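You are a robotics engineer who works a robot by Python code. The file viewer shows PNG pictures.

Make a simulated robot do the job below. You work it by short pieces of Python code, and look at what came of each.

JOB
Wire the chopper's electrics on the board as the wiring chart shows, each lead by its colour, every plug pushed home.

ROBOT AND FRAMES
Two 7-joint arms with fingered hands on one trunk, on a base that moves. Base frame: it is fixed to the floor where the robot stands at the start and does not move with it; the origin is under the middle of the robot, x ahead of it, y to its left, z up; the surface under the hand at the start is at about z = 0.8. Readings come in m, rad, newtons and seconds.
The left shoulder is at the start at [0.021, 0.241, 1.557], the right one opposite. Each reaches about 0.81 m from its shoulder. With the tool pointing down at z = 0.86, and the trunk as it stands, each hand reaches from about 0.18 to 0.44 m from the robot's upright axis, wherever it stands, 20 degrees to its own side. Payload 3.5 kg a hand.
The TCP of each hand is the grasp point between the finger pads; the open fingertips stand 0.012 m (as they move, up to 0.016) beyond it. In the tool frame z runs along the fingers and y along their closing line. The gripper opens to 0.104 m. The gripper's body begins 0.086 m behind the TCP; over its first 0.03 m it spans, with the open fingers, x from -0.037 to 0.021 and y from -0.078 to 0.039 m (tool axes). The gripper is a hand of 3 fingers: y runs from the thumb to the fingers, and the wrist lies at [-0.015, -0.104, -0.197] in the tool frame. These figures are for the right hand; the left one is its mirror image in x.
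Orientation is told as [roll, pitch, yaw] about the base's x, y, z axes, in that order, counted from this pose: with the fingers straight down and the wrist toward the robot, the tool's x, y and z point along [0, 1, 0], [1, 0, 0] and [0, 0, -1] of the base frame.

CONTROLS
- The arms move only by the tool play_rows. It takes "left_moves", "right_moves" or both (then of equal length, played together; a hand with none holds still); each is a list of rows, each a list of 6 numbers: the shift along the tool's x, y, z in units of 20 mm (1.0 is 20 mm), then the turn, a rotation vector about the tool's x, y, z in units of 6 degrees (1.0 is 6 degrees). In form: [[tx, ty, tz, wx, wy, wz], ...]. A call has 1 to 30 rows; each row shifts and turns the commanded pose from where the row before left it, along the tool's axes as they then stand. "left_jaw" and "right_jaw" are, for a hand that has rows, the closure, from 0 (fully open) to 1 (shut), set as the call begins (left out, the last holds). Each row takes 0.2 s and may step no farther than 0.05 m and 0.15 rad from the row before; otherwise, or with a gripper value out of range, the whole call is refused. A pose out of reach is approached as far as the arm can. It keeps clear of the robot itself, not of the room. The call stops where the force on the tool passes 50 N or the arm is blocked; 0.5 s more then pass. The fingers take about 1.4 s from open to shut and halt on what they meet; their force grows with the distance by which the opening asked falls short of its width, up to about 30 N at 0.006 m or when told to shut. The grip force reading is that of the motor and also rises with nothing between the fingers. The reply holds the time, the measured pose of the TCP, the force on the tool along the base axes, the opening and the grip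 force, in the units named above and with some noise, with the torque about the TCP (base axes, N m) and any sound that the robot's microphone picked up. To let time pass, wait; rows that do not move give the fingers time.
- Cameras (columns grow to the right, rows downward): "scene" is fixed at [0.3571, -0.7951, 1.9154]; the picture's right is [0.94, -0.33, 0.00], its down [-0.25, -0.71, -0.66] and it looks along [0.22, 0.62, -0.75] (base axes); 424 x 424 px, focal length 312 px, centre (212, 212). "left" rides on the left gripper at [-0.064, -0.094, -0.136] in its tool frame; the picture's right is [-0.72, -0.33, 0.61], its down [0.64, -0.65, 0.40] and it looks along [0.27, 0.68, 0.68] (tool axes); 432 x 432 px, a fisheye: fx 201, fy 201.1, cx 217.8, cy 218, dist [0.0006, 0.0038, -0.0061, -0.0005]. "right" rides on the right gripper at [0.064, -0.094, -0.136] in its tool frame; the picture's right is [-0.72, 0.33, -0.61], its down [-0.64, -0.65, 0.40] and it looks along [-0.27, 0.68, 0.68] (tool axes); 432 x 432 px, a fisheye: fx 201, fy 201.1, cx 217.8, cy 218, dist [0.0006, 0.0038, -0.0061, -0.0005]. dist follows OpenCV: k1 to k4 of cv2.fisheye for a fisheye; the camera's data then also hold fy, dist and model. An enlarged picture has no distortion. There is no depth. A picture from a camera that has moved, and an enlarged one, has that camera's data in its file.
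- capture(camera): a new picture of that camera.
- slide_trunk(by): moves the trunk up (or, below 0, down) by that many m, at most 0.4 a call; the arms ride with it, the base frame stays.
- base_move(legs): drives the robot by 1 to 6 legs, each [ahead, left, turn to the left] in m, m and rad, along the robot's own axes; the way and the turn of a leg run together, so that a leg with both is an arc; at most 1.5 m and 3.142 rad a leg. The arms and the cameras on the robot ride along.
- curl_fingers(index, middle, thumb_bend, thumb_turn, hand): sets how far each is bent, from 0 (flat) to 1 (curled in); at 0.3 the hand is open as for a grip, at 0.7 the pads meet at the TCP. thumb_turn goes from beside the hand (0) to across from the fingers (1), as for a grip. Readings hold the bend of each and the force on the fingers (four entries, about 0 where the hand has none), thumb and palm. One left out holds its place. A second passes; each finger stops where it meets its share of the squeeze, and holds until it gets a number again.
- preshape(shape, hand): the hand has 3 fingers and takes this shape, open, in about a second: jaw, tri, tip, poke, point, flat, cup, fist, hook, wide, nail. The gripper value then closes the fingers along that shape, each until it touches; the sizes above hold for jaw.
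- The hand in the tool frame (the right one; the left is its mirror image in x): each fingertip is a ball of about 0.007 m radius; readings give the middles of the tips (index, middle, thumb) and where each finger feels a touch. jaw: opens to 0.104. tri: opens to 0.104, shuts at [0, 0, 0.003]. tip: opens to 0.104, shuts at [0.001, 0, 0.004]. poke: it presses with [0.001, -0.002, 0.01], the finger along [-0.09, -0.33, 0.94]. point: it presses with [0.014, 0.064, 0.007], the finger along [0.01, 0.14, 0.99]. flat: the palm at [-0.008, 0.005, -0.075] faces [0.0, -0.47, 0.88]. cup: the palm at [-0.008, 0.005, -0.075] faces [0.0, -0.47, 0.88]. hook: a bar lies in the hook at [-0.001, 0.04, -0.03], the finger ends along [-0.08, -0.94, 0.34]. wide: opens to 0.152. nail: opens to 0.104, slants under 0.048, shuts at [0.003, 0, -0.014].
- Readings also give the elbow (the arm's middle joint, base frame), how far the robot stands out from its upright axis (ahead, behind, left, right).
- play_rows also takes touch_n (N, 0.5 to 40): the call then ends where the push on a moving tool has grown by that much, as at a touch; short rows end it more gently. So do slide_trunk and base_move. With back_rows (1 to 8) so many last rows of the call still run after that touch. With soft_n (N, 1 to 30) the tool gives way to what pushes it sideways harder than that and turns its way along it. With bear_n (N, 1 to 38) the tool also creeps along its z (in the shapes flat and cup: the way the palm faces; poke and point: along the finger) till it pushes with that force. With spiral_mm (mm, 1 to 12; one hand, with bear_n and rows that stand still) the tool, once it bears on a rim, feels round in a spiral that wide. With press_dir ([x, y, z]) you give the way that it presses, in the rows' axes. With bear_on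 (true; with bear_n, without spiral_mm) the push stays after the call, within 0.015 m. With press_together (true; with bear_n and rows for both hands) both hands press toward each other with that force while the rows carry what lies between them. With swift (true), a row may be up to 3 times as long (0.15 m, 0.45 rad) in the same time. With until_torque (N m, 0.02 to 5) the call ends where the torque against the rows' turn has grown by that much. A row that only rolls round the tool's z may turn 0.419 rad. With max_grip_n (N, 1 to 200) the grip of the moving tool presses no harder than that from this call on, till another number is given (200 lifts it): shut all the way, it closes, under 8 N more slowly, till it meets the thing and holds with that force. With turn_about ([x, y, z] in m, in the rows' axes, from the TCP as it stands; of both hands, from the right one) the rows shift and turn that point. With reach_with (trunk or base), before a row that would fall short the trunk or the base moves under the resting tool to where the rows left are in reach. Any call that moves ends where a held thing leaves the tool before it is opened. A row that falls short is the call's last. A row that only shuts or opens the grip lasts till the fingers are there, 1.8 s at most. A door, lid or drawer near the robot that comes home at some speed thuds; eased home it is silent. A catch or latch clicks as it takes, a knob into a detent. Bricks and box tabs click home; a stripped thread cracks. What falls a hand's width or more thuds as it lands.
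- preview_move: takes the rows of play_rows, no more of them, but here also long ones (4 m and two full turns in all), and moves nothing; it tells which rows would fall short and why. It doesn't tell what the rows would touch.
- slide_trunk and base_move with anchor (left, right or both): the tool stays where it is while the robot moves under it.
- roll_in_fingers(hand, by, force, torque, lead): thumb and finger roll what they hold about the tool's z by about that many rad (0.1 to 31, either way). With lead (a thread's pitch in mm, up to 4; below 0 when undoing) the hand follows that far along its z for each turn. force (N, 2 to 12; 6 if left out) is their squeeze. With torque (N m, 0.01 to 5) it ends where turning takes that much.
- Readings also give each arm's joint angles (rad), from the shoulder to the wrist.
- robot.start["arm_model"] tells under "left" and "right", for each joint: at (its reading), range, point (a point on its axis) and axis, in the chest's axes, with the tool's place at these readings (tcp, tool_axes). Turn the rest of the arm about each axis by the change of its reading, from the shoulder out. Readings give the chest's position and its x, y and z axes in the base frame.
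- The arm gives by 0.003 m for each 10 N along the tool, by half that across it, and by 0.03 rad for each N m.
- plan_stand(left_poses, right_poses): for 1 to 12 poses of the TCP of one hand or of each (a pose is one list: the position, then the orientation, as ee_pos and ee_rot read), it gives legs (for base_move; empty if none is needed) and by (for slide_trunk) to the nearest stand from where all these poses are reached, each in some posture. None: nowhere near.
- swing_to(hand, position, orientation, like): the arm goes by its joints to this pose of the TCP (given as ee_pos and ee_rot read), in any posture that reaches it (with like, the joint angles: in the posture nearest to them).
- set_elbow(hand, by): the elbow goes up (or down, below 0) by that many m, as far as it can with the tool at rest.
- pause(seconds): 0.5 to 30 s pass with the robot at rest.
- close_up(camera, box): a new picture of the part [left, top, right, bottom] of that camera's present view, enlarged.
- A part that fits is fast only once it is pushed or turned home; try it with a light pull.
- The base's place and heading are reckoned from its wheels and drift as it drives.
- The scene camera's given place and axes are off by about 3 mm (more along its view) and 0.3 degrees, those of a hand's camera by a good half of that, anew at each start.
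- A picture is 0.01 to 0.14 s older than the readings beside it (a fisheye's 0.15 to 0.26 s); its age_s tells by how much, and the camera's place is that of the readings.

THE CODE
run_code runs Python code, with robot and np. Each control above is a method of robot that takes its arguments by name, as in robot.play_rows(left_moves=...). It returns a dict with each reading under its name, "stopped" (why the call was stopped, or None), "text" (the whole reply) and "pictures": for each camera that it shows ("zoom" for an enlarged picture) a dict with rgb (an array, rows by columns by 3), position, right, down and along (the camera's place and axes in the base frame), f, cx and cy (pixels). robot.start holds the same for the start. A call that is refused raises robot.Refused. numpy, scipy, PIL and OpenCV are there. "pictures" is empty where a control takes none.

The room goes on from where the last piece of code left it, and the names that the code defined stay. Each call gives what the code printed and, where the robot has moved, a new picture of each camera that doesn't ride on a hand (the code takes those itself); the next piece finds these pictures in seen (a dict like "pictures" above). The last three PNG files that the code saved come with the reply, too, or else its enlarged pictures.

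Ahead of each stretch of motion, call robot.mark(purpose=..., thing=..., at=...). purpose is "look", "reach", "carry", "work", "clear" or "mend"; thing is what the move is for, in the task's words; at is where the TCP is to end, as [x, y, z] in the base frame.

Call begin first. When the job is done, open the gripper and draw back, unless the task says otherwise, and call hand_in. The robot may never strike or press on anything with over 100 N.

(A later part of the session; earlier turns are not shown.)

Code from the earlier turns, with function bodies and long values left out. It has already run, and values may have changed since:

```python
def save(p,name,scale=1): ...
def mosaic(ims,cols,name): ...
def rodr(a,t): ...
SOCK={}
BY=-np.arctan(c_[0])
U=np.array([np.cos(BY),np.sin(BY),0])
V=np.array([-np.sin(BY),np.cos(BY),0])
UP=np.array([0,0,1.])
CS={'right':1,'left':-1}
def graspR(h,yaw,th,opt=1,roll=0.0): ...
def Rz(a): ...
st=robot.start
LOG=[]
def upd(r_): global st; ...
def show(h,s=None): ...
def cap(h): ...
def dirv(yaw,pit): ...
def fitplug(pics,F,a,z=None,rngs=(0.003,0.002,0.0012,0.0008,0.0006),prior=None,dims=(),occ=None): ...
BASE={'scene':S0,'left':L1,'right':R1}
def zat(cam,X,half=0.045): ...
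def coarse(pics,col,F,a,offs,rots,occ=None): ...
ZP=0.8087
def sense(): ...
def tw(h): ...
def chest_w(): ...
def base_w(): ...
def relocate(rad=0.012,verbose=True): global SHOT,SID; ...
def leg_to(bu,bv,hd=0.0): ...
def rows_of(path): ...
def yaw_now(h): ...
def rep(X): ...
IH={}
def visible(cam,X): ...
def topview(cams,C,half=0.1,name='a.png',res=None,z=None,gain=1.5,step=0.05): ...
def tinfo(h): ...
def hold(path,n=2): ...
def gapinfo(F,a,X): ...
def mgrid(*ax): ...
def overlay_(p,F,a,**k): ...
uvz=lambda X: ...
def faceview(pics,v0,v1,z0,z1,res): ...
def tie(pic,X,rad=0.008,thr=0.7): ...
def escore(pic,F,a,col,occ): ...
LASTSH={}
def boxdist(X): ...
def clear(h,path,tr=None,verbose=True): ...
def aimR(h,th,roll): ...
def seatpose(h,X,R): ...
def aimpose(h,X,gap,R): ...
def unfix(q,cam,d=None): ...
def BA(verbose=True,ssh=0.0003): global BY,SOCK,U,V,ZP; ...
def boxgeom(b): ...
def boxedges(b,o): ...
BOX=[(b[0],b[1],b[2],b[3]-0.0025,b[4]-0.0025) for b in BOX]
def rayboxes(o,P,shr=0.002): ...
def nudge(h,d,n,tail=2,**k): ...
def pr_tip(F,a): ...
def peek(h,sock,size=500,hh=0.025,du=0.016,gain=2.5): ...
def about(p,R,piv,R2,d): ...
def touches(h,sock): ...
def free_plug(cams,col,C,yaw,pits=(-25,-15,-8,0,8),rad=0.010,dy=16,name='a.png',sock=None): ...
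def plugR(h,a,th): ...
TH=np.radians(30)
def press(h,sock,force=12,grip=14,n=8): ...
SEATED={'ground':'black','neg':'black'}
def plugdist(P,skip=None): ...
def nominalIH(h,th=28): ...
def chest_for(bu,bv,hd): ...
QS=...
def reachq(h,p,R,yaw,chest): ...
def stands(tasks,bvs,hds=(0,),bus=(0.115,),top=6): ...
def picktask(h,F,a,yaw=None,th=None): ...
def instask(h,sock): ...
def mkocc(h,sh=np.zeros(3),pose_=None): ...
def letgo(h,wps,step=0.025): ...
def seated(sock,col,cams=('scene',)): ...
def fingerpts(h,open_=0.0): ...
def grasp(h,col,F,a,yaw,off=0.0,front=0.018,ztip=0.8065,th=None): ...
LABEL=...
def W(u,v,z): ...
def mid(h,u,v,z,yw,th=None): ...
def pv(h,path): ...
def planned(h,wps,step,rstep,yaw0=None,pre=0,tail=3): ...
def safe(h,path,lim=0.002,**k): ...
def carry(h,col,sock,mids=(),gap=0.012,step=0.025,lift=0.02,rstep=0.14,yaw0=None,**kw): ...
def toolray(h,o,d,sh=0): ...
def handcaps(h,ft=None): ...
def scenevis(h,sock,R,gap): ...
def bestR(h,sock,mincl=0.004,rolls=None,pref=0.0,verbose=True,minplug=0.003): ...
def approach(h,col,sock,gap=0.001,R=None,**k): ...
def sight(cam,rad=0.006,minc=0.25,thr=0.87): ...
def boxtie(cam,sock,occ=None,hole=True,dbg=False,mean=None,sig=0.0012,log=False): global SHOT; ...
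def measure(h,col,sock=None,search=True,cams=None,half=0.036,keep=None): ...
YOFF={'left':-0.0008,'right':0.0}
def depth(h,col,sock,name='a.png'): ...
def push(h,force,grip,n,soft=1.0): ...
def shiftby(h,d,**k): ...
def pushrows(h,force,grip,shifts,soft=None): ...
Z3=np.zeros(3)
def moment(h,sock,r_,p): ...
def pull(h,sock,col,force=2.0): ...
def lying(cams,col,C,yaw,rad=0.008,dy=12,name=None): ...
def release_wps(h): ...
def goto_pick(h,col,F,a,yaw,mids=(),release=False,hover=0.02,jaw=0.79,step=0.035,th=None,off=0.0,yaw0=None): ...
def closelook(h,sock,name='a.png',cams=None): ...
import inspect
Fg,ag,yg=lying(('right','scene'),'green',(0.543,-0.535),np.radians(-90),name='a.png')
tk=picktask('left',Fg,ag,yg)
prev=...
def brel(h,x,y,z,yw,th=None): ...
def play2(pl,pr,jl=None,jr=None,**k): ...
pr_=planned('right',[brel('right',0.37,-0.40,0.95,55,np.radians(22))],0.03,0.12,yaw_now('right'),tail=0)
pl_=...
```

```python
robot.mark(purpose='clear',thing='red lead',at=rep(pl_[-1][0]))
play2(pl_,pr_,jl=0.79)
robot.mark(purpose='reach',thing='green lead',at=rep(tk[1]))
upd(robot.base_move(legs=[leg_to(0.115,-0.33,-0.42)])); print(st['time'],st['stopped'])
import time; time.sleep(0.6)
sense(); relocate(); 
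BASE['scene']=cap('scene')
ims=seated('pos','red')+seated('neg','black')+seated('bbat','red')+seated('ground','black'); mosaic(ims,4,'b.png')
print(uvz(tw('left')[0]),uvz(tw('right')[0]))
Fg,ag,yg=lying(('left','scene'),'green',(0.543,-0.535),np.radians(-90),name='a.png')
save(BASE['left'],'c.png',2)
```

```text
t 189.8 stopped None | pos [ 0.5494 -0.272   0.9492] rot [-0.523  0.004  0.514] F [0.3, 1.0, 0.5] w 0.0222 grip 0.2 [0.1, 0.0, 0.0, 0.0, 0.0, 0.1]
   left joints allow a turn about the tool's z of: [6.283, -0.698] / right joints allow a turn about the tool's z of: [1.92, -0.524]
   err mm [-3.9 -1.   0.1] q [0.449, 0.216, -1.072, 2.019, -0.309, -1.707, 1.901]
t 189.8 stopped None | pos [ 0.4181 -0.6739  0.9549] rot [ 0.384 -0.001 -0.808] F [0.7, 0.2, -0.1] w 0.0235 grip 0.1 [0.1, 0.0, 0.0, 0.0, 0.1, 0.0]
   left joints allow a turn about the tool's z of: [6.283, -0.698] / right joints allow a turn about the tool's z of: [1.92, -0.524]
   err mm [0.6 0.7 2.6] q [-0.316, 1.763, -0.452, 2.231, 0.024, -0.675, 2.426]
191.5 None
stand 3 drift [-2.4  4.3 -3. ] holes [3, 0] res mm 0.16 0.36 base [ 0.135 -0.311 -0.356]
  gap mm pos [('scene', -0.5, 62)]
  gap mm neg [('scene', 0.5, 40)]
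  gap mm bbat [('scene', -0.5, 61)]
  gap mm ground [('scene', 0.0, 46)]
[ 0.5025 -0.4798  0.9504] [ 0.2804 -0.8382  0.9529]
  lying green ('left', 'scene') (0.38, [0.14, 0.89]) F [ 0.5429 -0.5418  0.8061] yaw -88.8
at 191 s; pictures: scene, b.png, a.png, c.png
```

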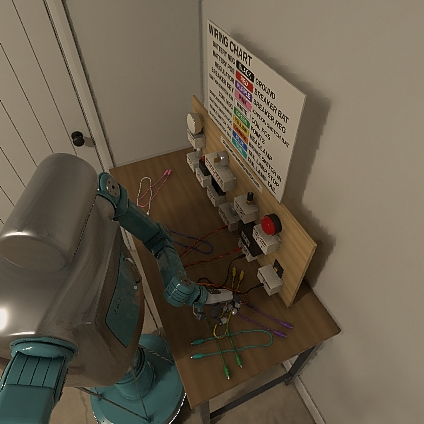

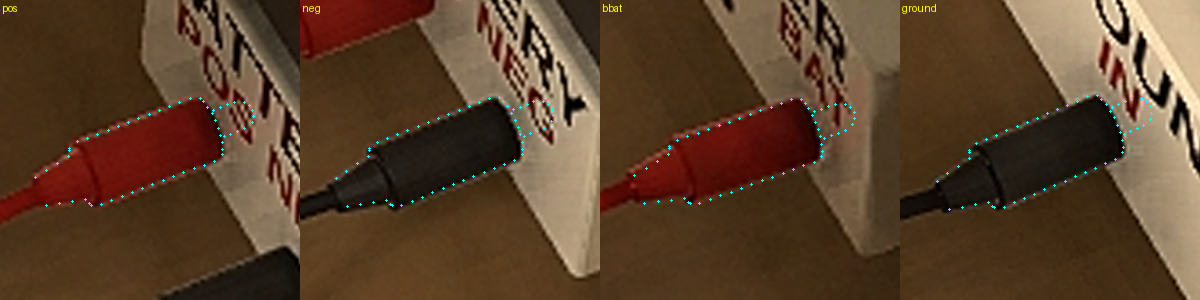

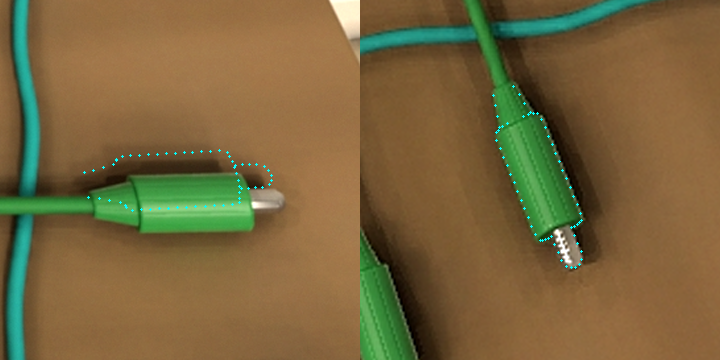

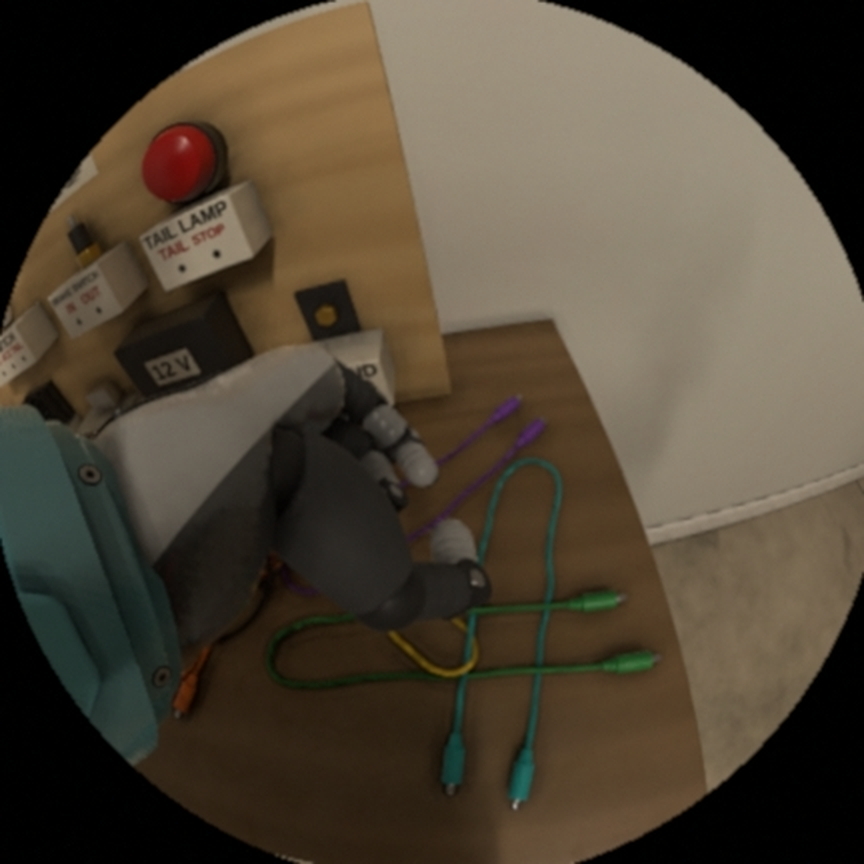

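```python
sense(); relocate()
Fg,ag,yg=lying(('left',),'green',(0.543,-0.535),np.radians(-90),rad=0.012)
goto_pick('left','green',Fg,ag,yg,jaw=None)
Fg,ag,yg=lying(('left',),'green',(Fg-0.013*ag)[:2],yg,name='a.png')
```

```text
stand 4 drift [-2.2  4.5 -4.1] holes [3, 0] res mm 0.17 0.33 base [ 0.134 -0.31  -0.357]
  lying green ('left',) (0.68, [0.92]) F [ 0.537  -0.5431  0.8061] yaw -89.8
clear {'table': 0.017, 'board': 0.171, 'cam': 0.319, 'wall': 0.65, 'knob': 0.565, 'ik': 0.0, 'margin': 0.411} end q [ 0.38  0.03 -1.01  1.37 -0.35 -0.97  1.72]
t 193.5 stopped None | pos [ 0.5429 -0.5346  0.8101] rot [-0.524  0.     0.002] F [1.0, -0.8, 0.0] w 0.0222 grip 0.0 [0.0, 0.1, 0.0, 0.1, 0.0, 0.0]
   left joints allow a turn about the tool's z of: [2.443, -0.698]
   err mm [ 0.4  0.5 -2.7] deg [ 0.25 -0.02 -0.28] q [0.506, 0.091, -1.199, 1.36, -0.271, -1.004, 1.888]
  lying green ('left',) (0.57, [0.76]) F [ 0.5367 -0.5423  0.8061] yaw -88.9
at 194 s; pictures: scene, a.png
```

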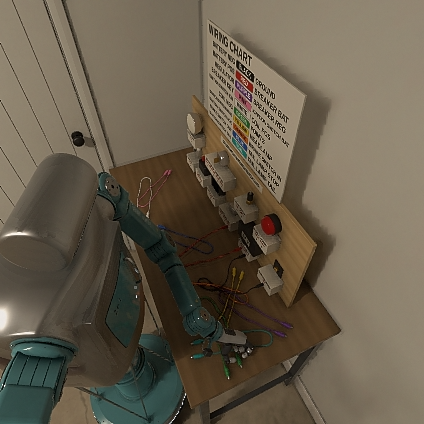

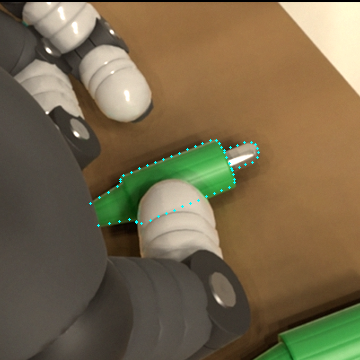

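```python
SEATED['cneg']='green'; nominalIH('left'); R_=bestR('left','cpos'); del SEATED['cneg']
grasp('left','green',Fg,ag,yg,off=0.004,front=0.0185)
# plan only
stands([instask('left','points')],np.arange(-0.2,0.11,0.05),hds=(-0.42,-0.28,-0.15,0),top=12)
```

```text
cpos: hand tilt 28 roll -32 clearance 0.0143 to plugs 0.0032 plug pitch 0.0 scene sees 1.00
  down: err [-0.1 -0.2  1.5] F [0.1, -0.4, 1.2] [0.1, 0.0, 0.0, 0.1, 1.3, 0.0] tips z [0.8077, 0.8082]
   tips [-0.0037, 0.0097, -0.0137] [-0.003, -0.0126, -0.0146] touch [[-0.0012, 0.0081, -0.0115], None, [-0.0017, -0.0077, -0.014]] forces [6.3, 0.0, 0.1, 0.0, 4.3, 0.0] mean [-0.14, 0.48, 3.54]
  closed: w 0.0085 tips z [0.8084, 0.8088]
  plug ['left'] [70] shift [0. 0. 0.] 0 tip(tool) [-26.3  -2.6   1.7] own-only [-26.3  -2.6   1.7] tilt 31.9 side 0.0 front 17.4 off y -0.4 out 1.7 F z 0.8067
  points: hand tilt 32 roll 0 clearance 0.0140 to plugs 0.3866 plug pitch 0.1 scene sees 1.00
   (0.115, np.float64(-0.0), -0.42, [0.66], [[0.29, 0.33, 1.03]])
   (0.115, np.float64(-0.05), -0.42, [0.63], [[0.29, 0.3, 1.04]])
   (0.115, np.float64(0.05), -0.28, [0.61], [[0.3, 0.34, 1.01]])
   (0.115, np.float64(0.05), -0.42, [0.61], [[0.3, 0.35, 1.01]])
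   (0.115, np.float64(-0.0), -0.28, [0.61], [[0.29, 0.32, 1.02]])
   (0.115, np.float64(-0.1), -0.42, [0.59], [[0.29, 0.27, 1.05]])
   (0.115, np.float64(-0.05), -0.28, [0.58], [[0.29, 0.29, 1.03]])
   (0.115, np.float64(0.1), -0.28, [0.57], [[0.3, 0.36, 1.01]])
   (0.115, np.float64(0.05), -0.15, [0.55], [[0.29, 0.33, 1.02]])
   (0.115, np.float64(-0.0), -0.15, [0.54], [[0.29, 0.31, 1.02]])
   (0.115, np.float64(-0.1), -0.28, [0.54], [[0.29, 0.27, 1.04]])
   (0.115, np.float64(0.1), -0.42, [0.54], [[0.3, 0.37, 1.01]])
at 197 s; pictures: scene, a.png
```

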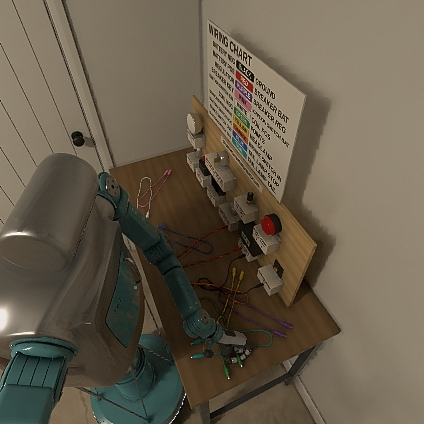

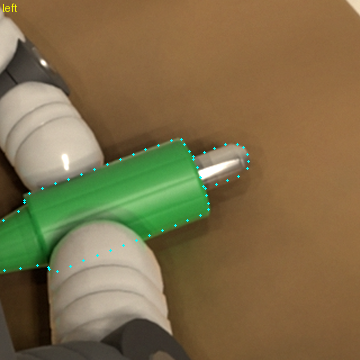

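```python
IHs=IH['left']
BASE['scene']=cap('scene')
topview(('scene',),(0.5,0.15),0.24,name='a.png',gain=1.8)
tasks=[instask('left','points'),instask('left','cpos'),picktask('left',np.array([0.385,0.195,ZP]),dirv(np.radians(-110),0),np.radians(-110)),picktask('left',np.array([0.52,-0.11,ZP]),dirv(np.radians(-100),0),np.radians(-100))]
_=stands(tasks,np.arange(-0.2,0.11,0.05),hds=(-0.42,-0.28,-0.15,0),bus=(0.115,0.08),top=12)
```

```text
points: hand tilt 32 roll 0 clearance 0.0140 to plugs 0.3866 plug pitch 0.1 scene sees 1.00
  cpos: hand tilt 32 roll 0 clearance 0.0140 to plugs 0.2449 plug pitch 0.1 scene sees 1.00
   (0.115, np.float64(-0.05), -0.28, [0.58, 0.58, 0.61, 0.64], [[0.29, 0.29, 1.03], [0.3, 0.21, 1.01], [0.25, 0.45, 1.18], [0.29, 0.23, 1.01]])
   (0.115, np.float64(-0.1), -0.28, [0.54, 0.61, 0.58, 0.68], [[0.29, 0.27, 1.04], [0.3, 0.19, 1.01], [0.27, 0.4, 1.21], [0.29, 0.22, 1.02]])
   (0.115, np.float64(-0.05), -0.15, [0.53, 0.54, 0.7, 0.59], [[0.29, 0.28, 1.03], [0.3, 0.21, 1.02], [0.26, 0.45, 1.18], [0.28, 0.22, 1.01]])
   (0.115, np.float64(-0.0), -0.28, [0.61, 0.52, 0.6, 0.58], [[0.29, 0.32, 1.02], [0.31, 0.23, 1.01], [0.24, 0.48, 1.15], [0.3, 0.23, 1.01]])
   (0.08, np.float64(-0.0), -0.28, [0.53, 0.51, 0.66, 0.53], [[0.29, 0.31, 1.03], [0.31, 0.23, 1.02], [0.24, 0.48, 1.15], [0.29, 0.23, 1.01]])
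   (0.08, np.float64(-0.05), -0.28, [0.5, 0.53, 0.71, 0.59], [[0.29, 0.28, 1.04], [0.3, 0.21, 1.02], [0.26, 0.44, 1.19], [0.28, 0.22, 1.02]])
   (0.115, np.float64(-0.1), -0.15, [0.49, 0.55, 0.68, 0.63], [[0.29, 0.26, 1.04], [0.29, 0.18, 1.02], [0.27, 0.41, 1.21], [0.27, 0.21, 1.02]])
   (0.08, np.float64(0.05), -0.42, [0.6, 0.49, 0.57, 0.52], [[0.3, 0.34, 1.02], [0.31, 0.25, 1.01], [0.25, 0.5, 1.14], [0.31, 0.24, 1.01]])
   (0.115, np.float64(-0.15), -0.28, [0.49, 0.6, 0.62, 0.71], [[0.29, 0.24, 1.06], [0.29, 0.17, 1.02], [0.29, 0.36, 1.22], [0.28, 0.21, 1.04]])
   (0.08, np.float64(-0.0), -0.42, [0.59, 0.53, 0.48, 0.6], [[0.29, 0.32, 1.03], [0.31, 0.23, 1.01], [0.25, 0.47, 1.16], [0.31, 0.24, 1.01]])
   (0.115, np.float64(-0.0), -0.15, [0.54, 0.47, 0.64, 0.51], [[0.29, 0.31, 1.02], [0.31, 0.23, 1.02], [0.23, 0.49, 1.14], [0.29, 0.23, 1.01]])
   (0.08, np.float64(-0.1), -0.28, [0.46, 0.54, 0.66, 0.63], [[0.29, 0.26, 1.05], [0.29, 0.18, 1.02], [0.27, 0.4, 1.21], [0.28, 0.21, 1.02]])
at 197 s; pictures: a.png
```

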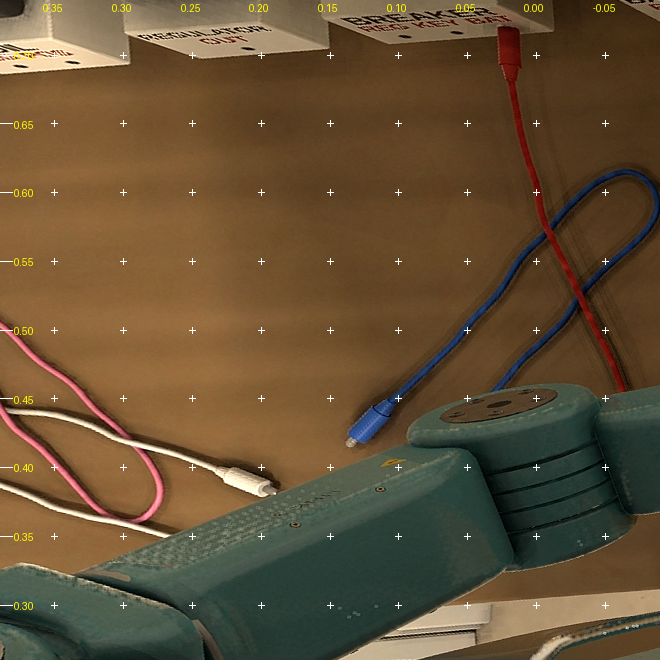

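```python
IH['left']=IHs
p_,R_=tw('left'); y0_=yaw_now('left'); print(np.degrees(y0_))
path=planned('left',[(p_+0.022*UP,R_,y0_),mid('left',0.505,-0.47,0.895,-75),mid('left',0.52,-0.22,0.91,-25)],0.032,0.14,y0_,tail=0)
robot.mark(purpose='carry',thing='green lead to '+LABEL['points'],at=rep(SOCK['points']-0.03*U))
safe('left',path); tinfo('left')
if not st['stopped']:
    upd(robot.base_move(legs=[leg_to(0.115,-0.08,-0.25)])); print(st['time'],st['stopped'],st['left_ft_force']); tinfo('left')
    time.sleep(0.4); sense(); relocate(); print(uvz(tw('left')[0]))
    BASE['scene']=cap('scene'); measure('left','green',cams=())
    topview(('scene',),(0.56,-0.25),0.3,name='b.png',gain=1.8)
```

```text
-88.77199398809385
clear {'table': -0.001, 'board': 0.144, 'cam': 0.227, 'wall': 0.592, 'knob': 0.5, 'ik': 0.0, 'margin': 0.207} end q [-0.37  0.   -0.29  2.31 -0.84 -1.5   1.81]
t 200.3 stopped None | pos [ 0.5374 -0.1825  0.9103] rot [-0.528 -0.003  1.141] F [0.0, -0.2, -0.4] w 0.0066 grip 3.4 [3.1, 0.0, 0.0, 0.0, 3.4, 0.0]
   left joints allow a turn about the tool's z of: [2.793, -0.698]
   err mm [-1.8  1.8 -0.8] deg [-0.02 -0.11  0.17] q [-0.126, 0.483, -0.651, 2.304, -0.583, -1.868, 2.246]
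   tips [-0.0029, 0.0099, -0.0134] [-0.0032, -0.0141, -0.0153] touch [[-0.0034, 0.0053, -0.0119], None, [-0.0016, -0.0088, -0.0131]] forces [3.1, 0.0, 0.0, 0.0, 3.4, 0.0] mean None
202.6 None [-0.1, 0.0, 0.5]
   tips [-0.0029, 0.0099, -0.0134] [-0.0032, -0.0141, -0.0153] touch [[-0.0029, 0.0044, -0.0119], None, [-0.0019, -0.008, -0.0127]] forces [2.9, 0.1, 0.1, 0.0, 2.9, 0.0] mean None
stand 5 drift [-1.2  2.4  1.6] holes [8, 0] res mm 0.12 0.19 base [ 0.126 -0.077 -0.154]
[0.4971 0.092  0.9098]
  plug ['left'] [70] shift [0. 0. 0.] 0 tip(tool) [-29.4   0.4  -2.9] own-only [-29.4   0.4  -2.9] tilt 17.3 side 7.7 front 18.7 off y -0.5 out 3.1 F z 0.9251
at 204 s; pictures: scene, a.png, b.png
```

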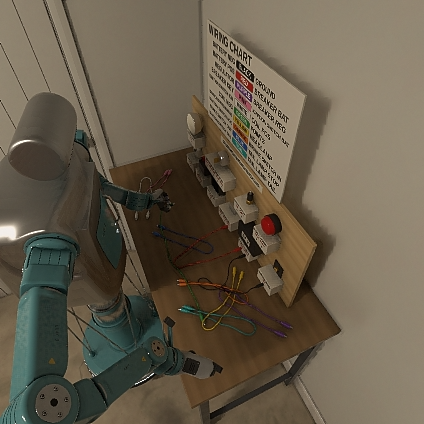

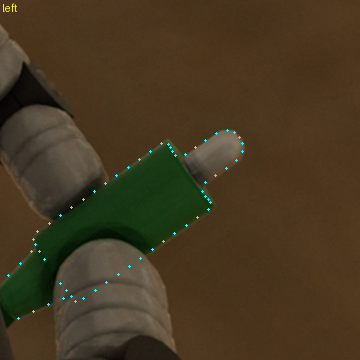

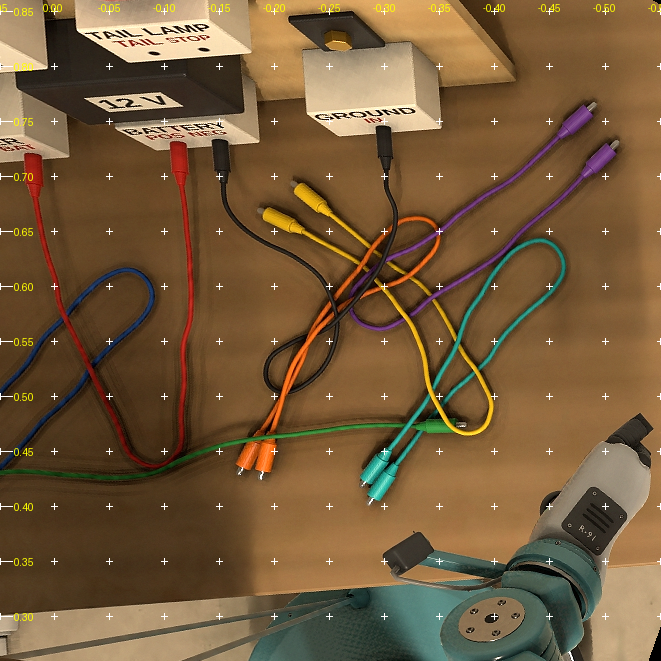

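```python
carry('left','green','points',mids=[mid('left',0.57,0.27,0.90,-5,np.radians(24))],lift=0,step=0.03)
BASE['scene']=cap('scene'); topview(('scene',),(0.54,-0.15),0.24,name='b.png',gain=1.8)
```

```text
points: hand tilt 20 roll 0 clearance 0.0045 to plugs 0.3901 plug pitch 2.6 scene sees 1.00
clear {'table': 0.052, 'board': 0.029, 'cam': 0.029, 'wall': 0.153, 'knob': 0.203, 'ik': 0.0, 'margin': 0.204} end q [ 0.17  0.29  0.43  1.48 -0.32 -1.2   1.41]
t 207.6 stopped None | pos [0.6317 0.4222 0.8428] rot [-0.349 -0.004  1.508] F [-0.3, -0.2, 0.8] w 0.0059 grip 2.7 [2.9, 0.1, 0.1, 0.0, 3.3, 0.0]
   left joints allow a turn about the tool's z of: [2.793, -1.745]
   err mm [ 0.4 -0.6 -2.7] deg [ 0.21 -0.01  0.02] q [0.077, 0.749, -0.094, 1.478, 0.033, -1.269, 1.951]
   tips [-0.0037, 0.0089, -0.0128] [-0.003, -0.0151, -0.0136] touch [[-0.0027, 0.0036, -0.0121], None, [-0.0022, -0.0077, -0.0122]] forces [2.9, 0.1, 0.1, 0.0, 3.3, 0.0] mean [0.47, -0.19, -0.37]
  plug ['left'] [74] shift [0.7 0.1 0.5] 2 tip(tool) [-29.6   2.5  -4.6] own-only [-29.6   2.5  -4.6] tilt 13.0 side 13.8 front 18.2 off y -0.7 out 2.6 F z 0.8570
tip-hole uvz [-11.    1.5  -1.2] axis yaw,pitch [6.1 6.8]
at 208 s; pictures: scene, a.png, b.png
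```

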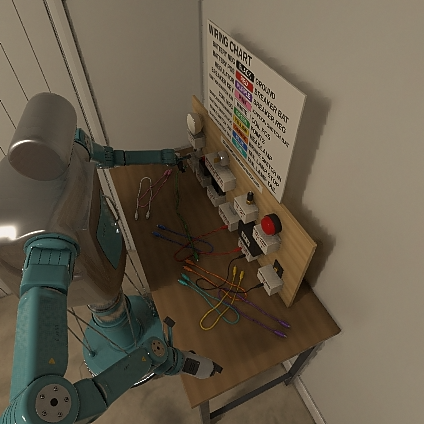

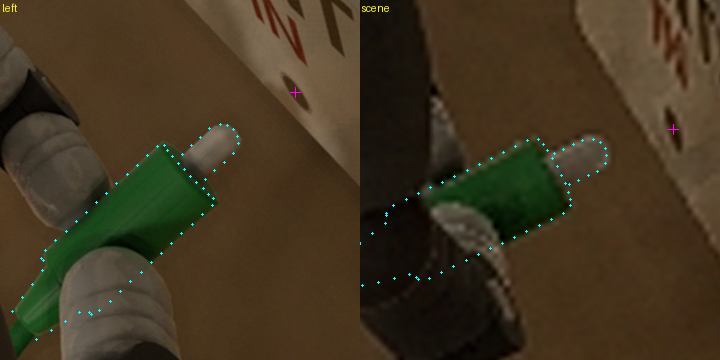

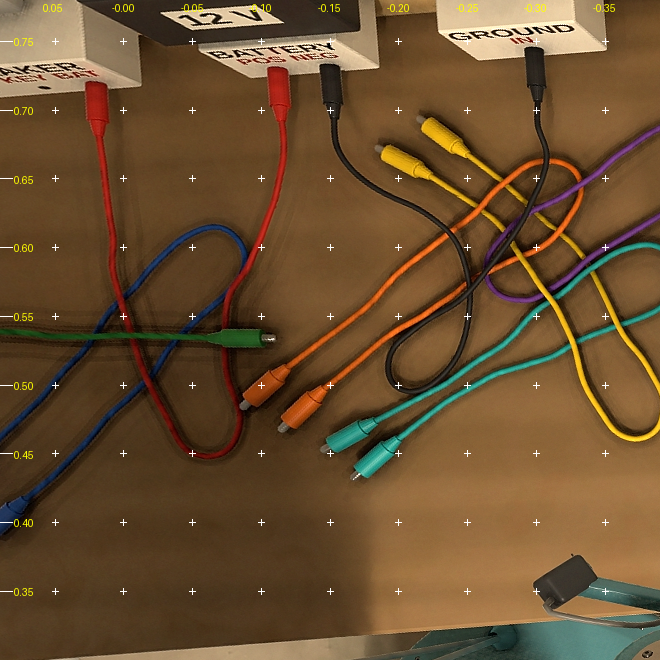

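```python
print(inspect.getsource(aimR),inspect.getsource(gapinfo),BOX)
F_,a_=approach('left','green','points',gap=0.003)
```

```text
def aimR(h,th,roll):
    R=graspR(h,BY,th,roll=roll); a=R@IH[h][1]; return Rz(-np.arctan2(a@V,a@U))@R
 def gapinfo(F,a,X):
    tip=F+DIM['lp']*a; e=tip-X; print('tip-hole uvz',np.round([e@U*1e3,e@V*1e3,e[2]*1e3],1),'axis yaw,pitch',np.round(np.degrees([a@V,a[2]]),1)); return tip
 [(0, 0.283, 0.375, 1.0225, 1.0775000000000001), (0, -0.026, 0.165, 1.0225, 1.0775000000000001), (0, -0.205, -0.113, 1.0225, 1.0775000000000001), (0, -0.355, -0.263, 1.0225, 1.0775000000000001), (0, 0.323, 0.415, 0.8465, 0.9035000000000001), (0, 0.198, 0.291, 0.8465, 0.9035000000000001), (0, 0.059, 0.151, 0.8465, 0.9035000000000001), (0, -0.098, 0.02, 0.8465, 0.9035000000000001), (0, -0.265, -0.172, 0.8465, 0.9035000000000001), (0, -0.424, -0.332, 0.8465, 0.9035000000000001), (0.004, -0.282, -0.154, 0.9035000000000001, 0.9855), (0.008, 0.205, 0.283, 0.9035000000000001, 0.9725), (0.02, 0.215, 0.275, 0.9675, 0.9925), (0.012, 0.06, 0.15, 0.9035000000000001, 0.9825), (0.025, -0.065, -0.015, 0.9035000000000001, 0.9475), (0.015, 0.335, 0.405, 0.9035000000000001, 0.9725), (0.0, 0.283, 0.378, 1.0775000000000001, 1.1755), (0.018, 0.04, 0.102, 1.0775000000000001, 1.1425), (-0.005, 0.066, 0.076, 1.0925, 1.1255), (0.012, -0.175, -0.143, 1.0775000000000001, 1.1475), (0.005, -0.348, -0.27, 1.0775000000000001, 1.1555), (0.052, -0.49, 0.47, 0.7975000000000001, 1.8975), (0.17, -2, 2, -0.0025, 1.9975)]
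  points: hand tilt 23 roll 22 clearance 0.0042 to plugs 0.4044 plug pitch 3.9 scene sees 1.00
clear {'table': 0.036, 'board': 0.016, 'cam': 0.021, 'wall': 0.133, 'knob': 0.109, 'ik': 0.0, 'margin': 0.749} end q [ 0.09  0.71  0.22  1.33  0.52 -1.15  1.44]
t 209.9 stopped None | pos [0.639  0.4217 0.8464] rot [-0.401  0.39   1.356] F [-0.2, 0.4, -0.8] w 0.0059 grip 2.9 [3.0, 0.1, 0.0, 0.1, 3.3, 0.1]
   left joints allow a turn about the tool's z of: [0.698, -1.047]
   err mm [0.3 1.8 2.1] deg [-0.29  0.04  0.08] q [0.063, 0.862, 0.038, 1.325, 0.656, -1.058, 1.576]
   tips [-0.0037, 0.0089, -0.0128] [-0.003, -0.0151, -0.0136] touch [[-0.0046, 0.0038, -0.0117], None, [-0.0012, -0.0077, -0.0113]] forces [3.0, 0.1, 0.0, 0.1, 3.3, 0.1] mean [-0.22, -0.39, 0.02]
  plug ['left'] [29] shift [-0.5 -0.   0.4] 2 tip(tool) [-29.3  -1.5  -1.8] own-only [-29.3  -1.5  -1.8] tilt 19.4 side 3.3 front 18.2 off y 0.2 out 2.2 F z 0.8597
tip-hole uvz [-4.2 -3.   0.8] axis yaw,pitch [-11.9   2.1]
at 210 s; pictures: scene, a.png
```

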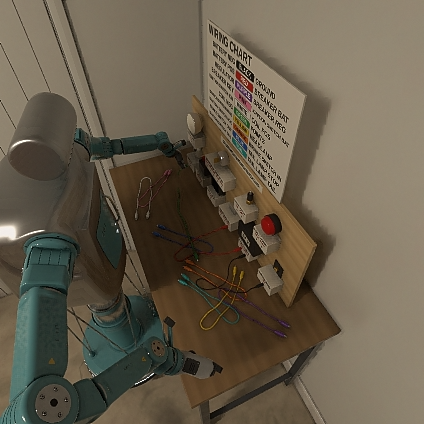

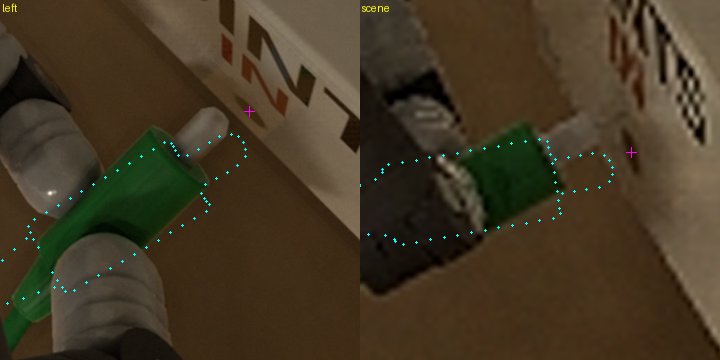

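```python
def measure2(h,col,sock,cams=('scene',),dps=np.arange(-36,13,6),dys=np.arange(-24,25,4),half=0.036,name='a.png',keep=True):
    """joint search in all views, about the pinch"""
    p,R=tw(h); Ft,at=IH[h]; X=SOCK[sock]
    sh,nh=boxtie(h,sock,mkocc(h),mean=LASTSH[h],sig=0.0005) if keep else boxtie(h,sock,mkocc(h),log=True); LASTSH[h]=sh; p=p+sh
    F=p+R@Ft; a=R@at; cen=F-0.003*a
    own=zat(h,cen,half); own['position']=own['position']+sh; pics=[own]; used=[h]
    occ0=mkocc(h,sh); occ=lambda p_,P_: occ0(p_,P_)|rayboxes(p_['position'],P_,0.0)
    for c in cams:
        if not visible(c,F): continue
        pc=zat(c,cen,half)
        if c!='scene':
            pc,s2=tie(pc,X,rad=0.005,thr=0.8)
            if s2 is None: pc['position']=pc['position']+boxtie(c,sock,occ0)[0]
        pics.append(pc); used.append(c)
    ft=np.array(st[h+'_fingertips']); tc=st.get(h+'_touch'); m_=(ft[0]+ft[2])/2+[0,0,0.002]
    if tc and tc[0] and tc[2]: m_[1]=(m_[1]+(tc[0][1]+tc[2][1])/2)/2
    md=p+R@(m_+[0,YOFF[h],0]); s=(md-F)@a
    def prior(F,a):
        e=(md-F); e=e-(e@a)*a
        return np.r_[(e@R[:,1])/0.0007,(e@np.cross(a,R[:,1]))/0.003,(a@R[:,1])/0.2]
    cands=[]
    for dp in np.radians(dps):
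        best=(-9,)
        for dy in np.radians(dys):
            a2=rodr(np.cross(a,R[:,1]),dy)@rodr(R[:,1],-dp*CS[h])@a; F2=md-s*a2; up=np.cross(a2,R[:,1])
            offs=mgrid(np.arange(-0.004,0.0041,0.001),np.arange(-0.003,0.0031,0.001))@np.array([a2,up])
            F3,a3,sc=coarse([own],col,F2,a2,offs,[a2],occ0)
            if sc>best[0]: best=(sc,F3,a3)
        F3,a3,inl,D=fitplug([own],best[1],best[2],rngs=(0.0015,0.001,0.0006,0.0006),prior=prior,occ=occ)
        opts=[(F3,a3)]
        if len(pics)>1:
            o=own['position']; B=F3-0.026*a3; wf=(F3-o)/np.linalg.norm(F3-o); wb=(B-o)/np.linalg.norm(B-o); TT=[]
            for df in np.arange(-0.004,0.0041,0.001):
                for db in (-0.003,0,0.003):
                    F2=F3+df*wf; a2=F2-(B+db*wb); a2/=np.linalg.norm(a2); TT.append((sum(escore(pc,F2,a2,col,occ) for pc in pics[1:])-0.2*(prior(F2,a2)**2).sum(),F2,a2))
            _,F2,a2=max(TT,key=lambda t:t[0]); opts=[fitplug(pics,F2,a2,rngs=(0.001,0.0007,0.0005,0.0005),prior=prior,occ=occ)[:2]]
        for F4,a4 in opts:
            sc=[escore(pc,F4,a4,col,occ) for pc in pics]; cands.append((sum(sc)-0.5*(prior(F4,a4)**2).sum(),F4,a4,sc))
    cands.sort(key=lambda c:-c[0])
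    for c in cands[:3]: print('   cand %.0f'%c[0],np.round(c[3]),end=' '); gapinfo(c[1],c[2],X)
    _,F,a,sc=cands[0]; IH[h]=(R.T@(F-p),R.T@a); e=F-md; e=e-(e@a)*a
    print('  plug',used,'shift',np.round(sh*1e3,1),nh,'tilt %.1f side %.1f'%(np.degrees(np.arctan2(IH[h][1][2],abs(IH[h][1][0]))),np.degrees(np.arcsin(IH[h][1][1]))),'front %.1f'%((F-md)@a*1e3),'off y %.1f out %.1f'%(e@R[:,1]*1e3,e@R[:,2]*1e3+2))
    mosaic([overlay_(q_,F,a,h=0.028,size=400,label=c,c=F-0.002*a,extra=[X],gain=1.9) for c,q_ in zip(used,pics)],len(pics),name)
    return F,a
sense(); BASE['scene']=cap('scene'); F_,a_=measure2('left','green','points')
```

```text
cand 104 [71. 34.] tip-hole uvz [-4.6  1.6  6.2] axis yaw,pitch [-0.8 18.3]
   cand 101 [72. 30.] tip-hole uvz [-4.5  1.5  6.9] axis yaw,pitch [-1.2 18.8]
   cand 100 [72. 29.] tip-hole uvz [-4.4  1.5  6.6] axis yaw,pitch [-1.5 19.5]
  plug ['left', 'scene'] shift [-0.6 -0.   0.4] 2 tilt -0.2 side 6.6 front 17.9 off y 0.6 out 4.8
at 210 s; pictures: a.png
```

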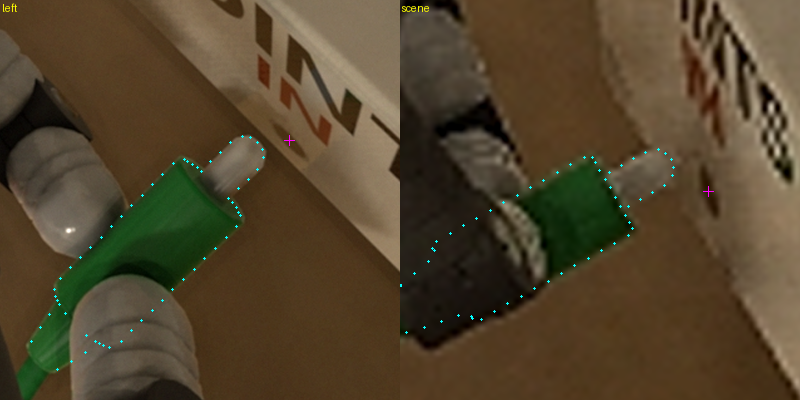

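```python
shiftby('left',0.0025*U-0.0016*V-0.006*UP)
BASE['scene']=cap('scene'); F_,a_=measure2('left','green','points',dps=(-12,-6,0,6),dys=(-8,-4,0,4,8))
```

```text
shifted [ 1.8 -0.7 -5.1] of [ 2.5 -1.6 -6. ]
   cand 100 [69. 32.] tip-hole uvz [-2.  -0.5  1.3] axis yaw,pitch [-1.1 18.2]
   cand 98 [71. 28.] tip-hole uvz [-1.8 -0.6  1.5] axis yaw,pitch [-1.8 19.6]
   cand 98 [71. 28.] tip-hole uvz [-1.9 -0.6  1.5] axis yaw,pitch [-1.8 19.6]
  plug ['left', 'scene'] shift [ 0.3 -1.2  0.5] 2 tilt -0.1 side 6.3 front 17.5 off y 0.0 out 4.6
at 211 s; pictures: scene, a.png
```

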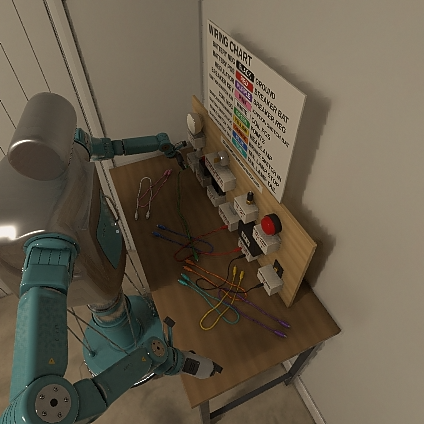

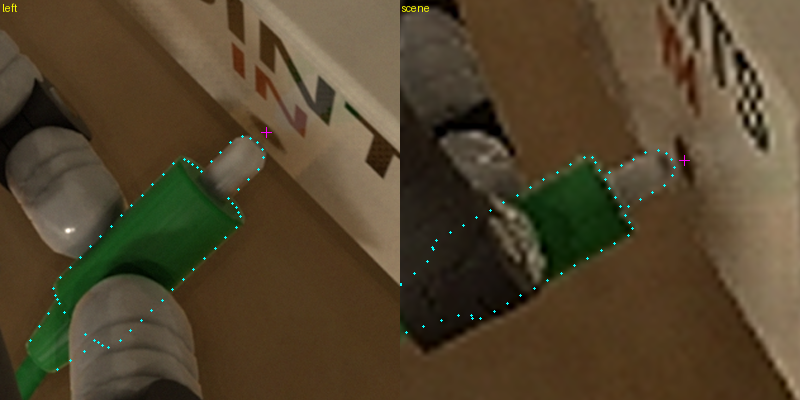

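```python
robot.mark(purpose='work',thing='press green plug into '+LABEL['points'],at=rep(tw('left')[0]+0.012*U+0.008*UP))
pushrows('left',3,6,[-0.0007*UP+0.0004*V,Z3,Z3,Z3])
BASE['scene']=cap('scene'); F_,a_=measure2('left','green','points',dps=(-12,-6,0,6),dys=(-8,-4,0,4,8)); touches('left','points')
```

```text
push 3 N: moved uvz [ 4.3 -1.8 -0.7] F [-1.3  0.3 -0.4] mean [-0.6  0.3 -0. ] grip 2.5 touch [[-0.0044, 0.0042, -0.0107], None, [-0.0019, -0.0077, -0.011]] [] None
   cand 93 [65. 28.] tip-hole uvz [ 1.  -0.8  0.6] axis yaw,pitch [-1.3 19.5]
   cand 93 [65. 28.] tip-hole uvz [ 1.  -0.7  0.6] axis yaw,pitch [-1.3 19.5]
   cand 93 [65. 28.] tip-hole uvz [ 1.  -0.8  0.6] axis yaw,pitch [-1.3 19.6]
  plug ['left', 'scene'] shift [-0.7  0.3 -0.1] 1 tilt -1.3 side 5.6 front 17.3 off y -0.2 out 4.3
   touch uvz [[-22.4, 6.9, -9.2], [-27.9, -3.3, -5.3]] F uvz [-0.6  0.3 -0. ] torque [0.02, -0.01, 0.01]
at 212 s; pictures: scene, a.png
```

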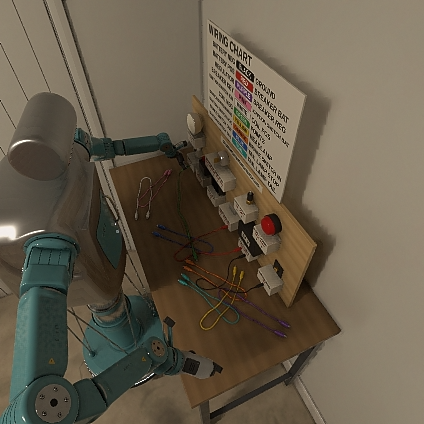

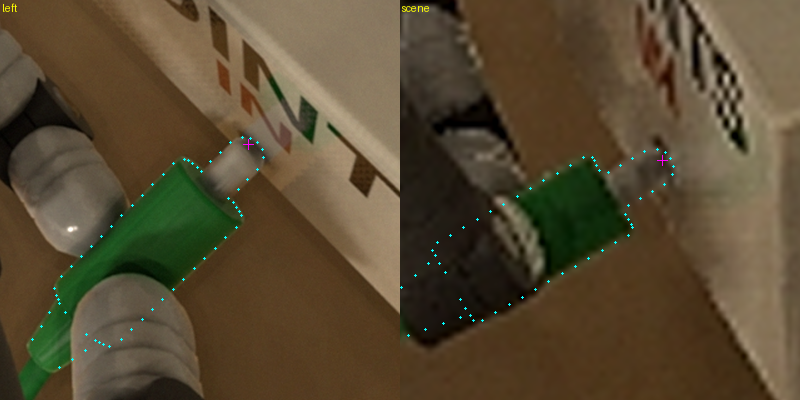

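```python
pushrows('left',4,6,[Z3]+[0.0014*UP]*6+[Z3,Z3])
Ft,at=IH['left']; 
BASE['scene']=cap('scene'); F_,a_=measure2('left','green','points',dps=(-6,0,6,12,18,24,-12,-18,-24),dys=(-8,-4,0,4,8)); touches('left','points')
```

```text
push 4 N: moved uvz [2.4 0.8 7.9] F [-2.9  0.3 -1.1] mean [-3.1  1.  -1.8] grip 6.1 touch [[-0.0062, 0.0044, -0.0073], None, [-0.0008, -0.0082, -0.011]] [] None
   cand 91 [65. 27.] tip-hole uvz [ 3.3 -0.3  1.2] axis yaw,pitch [-4.4  7.8]
   cand 90 [65. 27.] tip-hole uvz [ 3.3 -0.3  1.2] axis yaw,pitch [-4.4  7.8]
   cand 90 [65. 27.] tip-hole uvz [ 3.3 -0.3  1.2] axis yaw,pitch [-4.5  7.7]
  plug ['left', 'scene'] shift [-1.   0.7 -0.1] 0 tilt 11.0 side 7.9 front 16.9 off y 0.8 out 5.8
   touch uvz [[-17.7, 6.6, -3.6], [-27.0, -2.3, 2.4]] F uvz [-3.1  1.  -1.8] torque [-0.02, 0.01, 0.04]
at 214 s; pictures: scene, a.png
```

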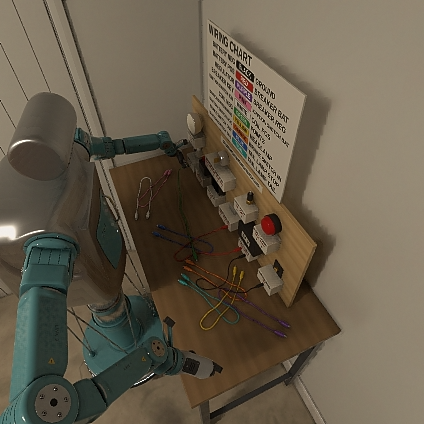

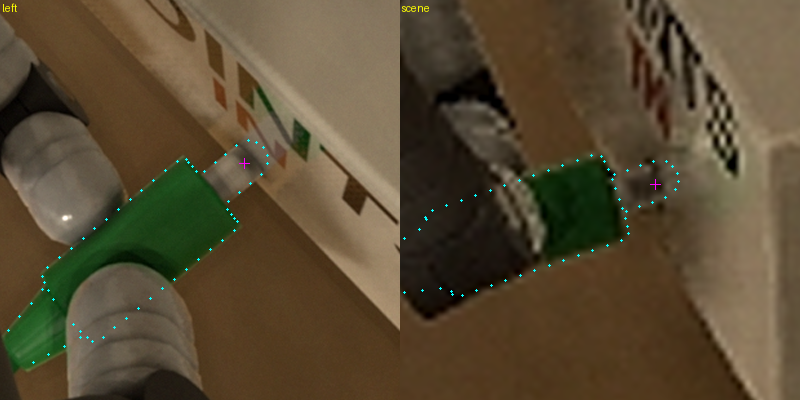

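```python
ok=pushrows('left',22,26,[0.0005*UP,0.001*UP-0.0005*V,0.001*UP-0.0005*V,0.0008*UP-0.0003*V,0.0006*UP,Z3,Z3])
BASE['scene']=cap('scene'); depth('left','green','points'); touches('left','points')
```

```text
push 22 N: moved uvz [ 5.5  1.5 -0.3] F [-19.4   3.3  -4.8] mean [-18.4   3.2  -3.5] grip 26.6 touch [[-0.0031, 0.0049, -0.0101], None, [0.0, -0.0069, -0.0108]] [] None
  gap 5.5 mm, aside -2.0, angle 6, score 54 | pinch uvz [-19.3   7.    2.6]
   touch uvz [[-15.6, 10.1, -2.6], [-21.6, 0.3, 1.4]] F uvz [-18.4   3.2  -3.5] torque [-0.1, -0.1, 0.13]
at 216 s; pictures: scene, a.png
```

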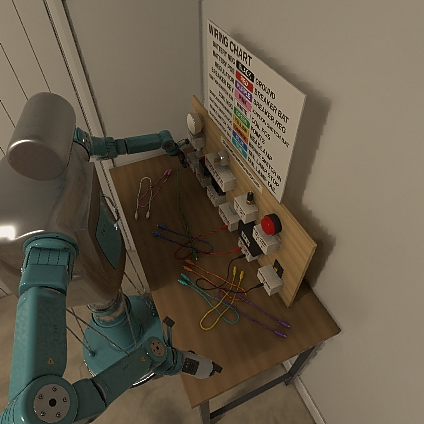

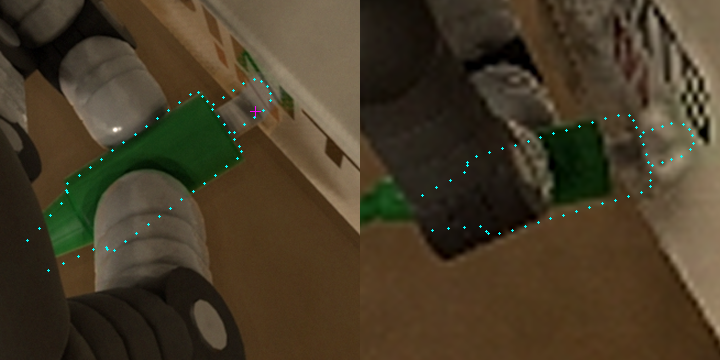

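```python
F_,a_=measure2('left','green','points',dps=(-12,-6,0,6,12),dys=(-12,-8,-4,0,4,8,12),keep=False)
```

```text
cand 82 [53. 30.] tip-hole uvz [ 4.4  0.2 -0.4] axis yaw,pitch [-10.3   2.7]
   cand 82 [53. 30.] tip-hole uvz [ 4.4  0.2 -0.4] axis yaw,pitch [-10.3   2.7]
   cand 82 [53. 30.] tip-hole uvz [ 4.4  0.2 -0.4] axis yaw,pitch [-10.3   2.7]
  plug ['left', 'scene'] shift [-0.6  0.6  0.5] 0 tilt 17.6 side 4.2 front 14.0 off y 0.7 out 5.1
at 216 s; pictures: a.png
```

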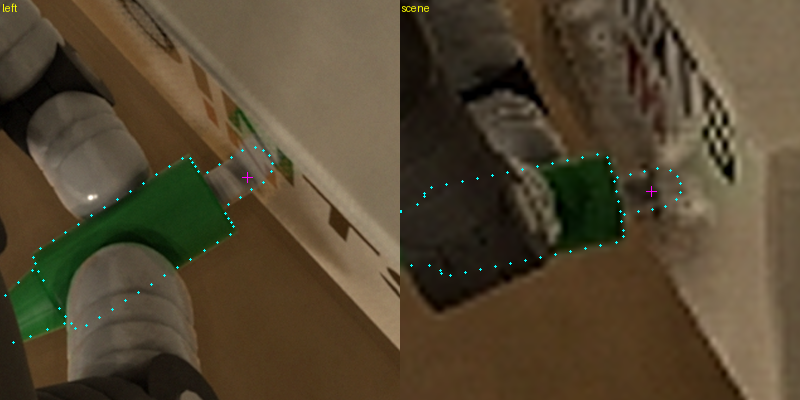

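```python
d_=-0.0014*V+0.0004*UP
ok=pushrows('left',17,26,[d_,d_,d_,0.6*d_,Z3,Z3])
BASE['scene']=cap('scene'); depth('left','green','points'); touches('left','points')
```

```text
push 17 N: moved uvz [-1.4 -1.2  1.8] F [-14.8   8.6  -5.9] mean [-15.7   8.3  -5.7] grip 25.9 touch [[-0.0043, 0.0046, -0.0092], None, [-0.0002, -0.0061, -0.0111]] [] None
  gap 6.5 mm, aside -1.0, angle 6, score 51 | pinch uvz [-20.3   5.6   5. ]
   touch uvz [[-15.3, 8.0, -0.6], [-22.3, -0.3, 3.7]] F uvz [-15.7   8.3  -5.7] torque [-0.1, -0.04, 0.26]
at 217 s; pictures: scene, a.png
```

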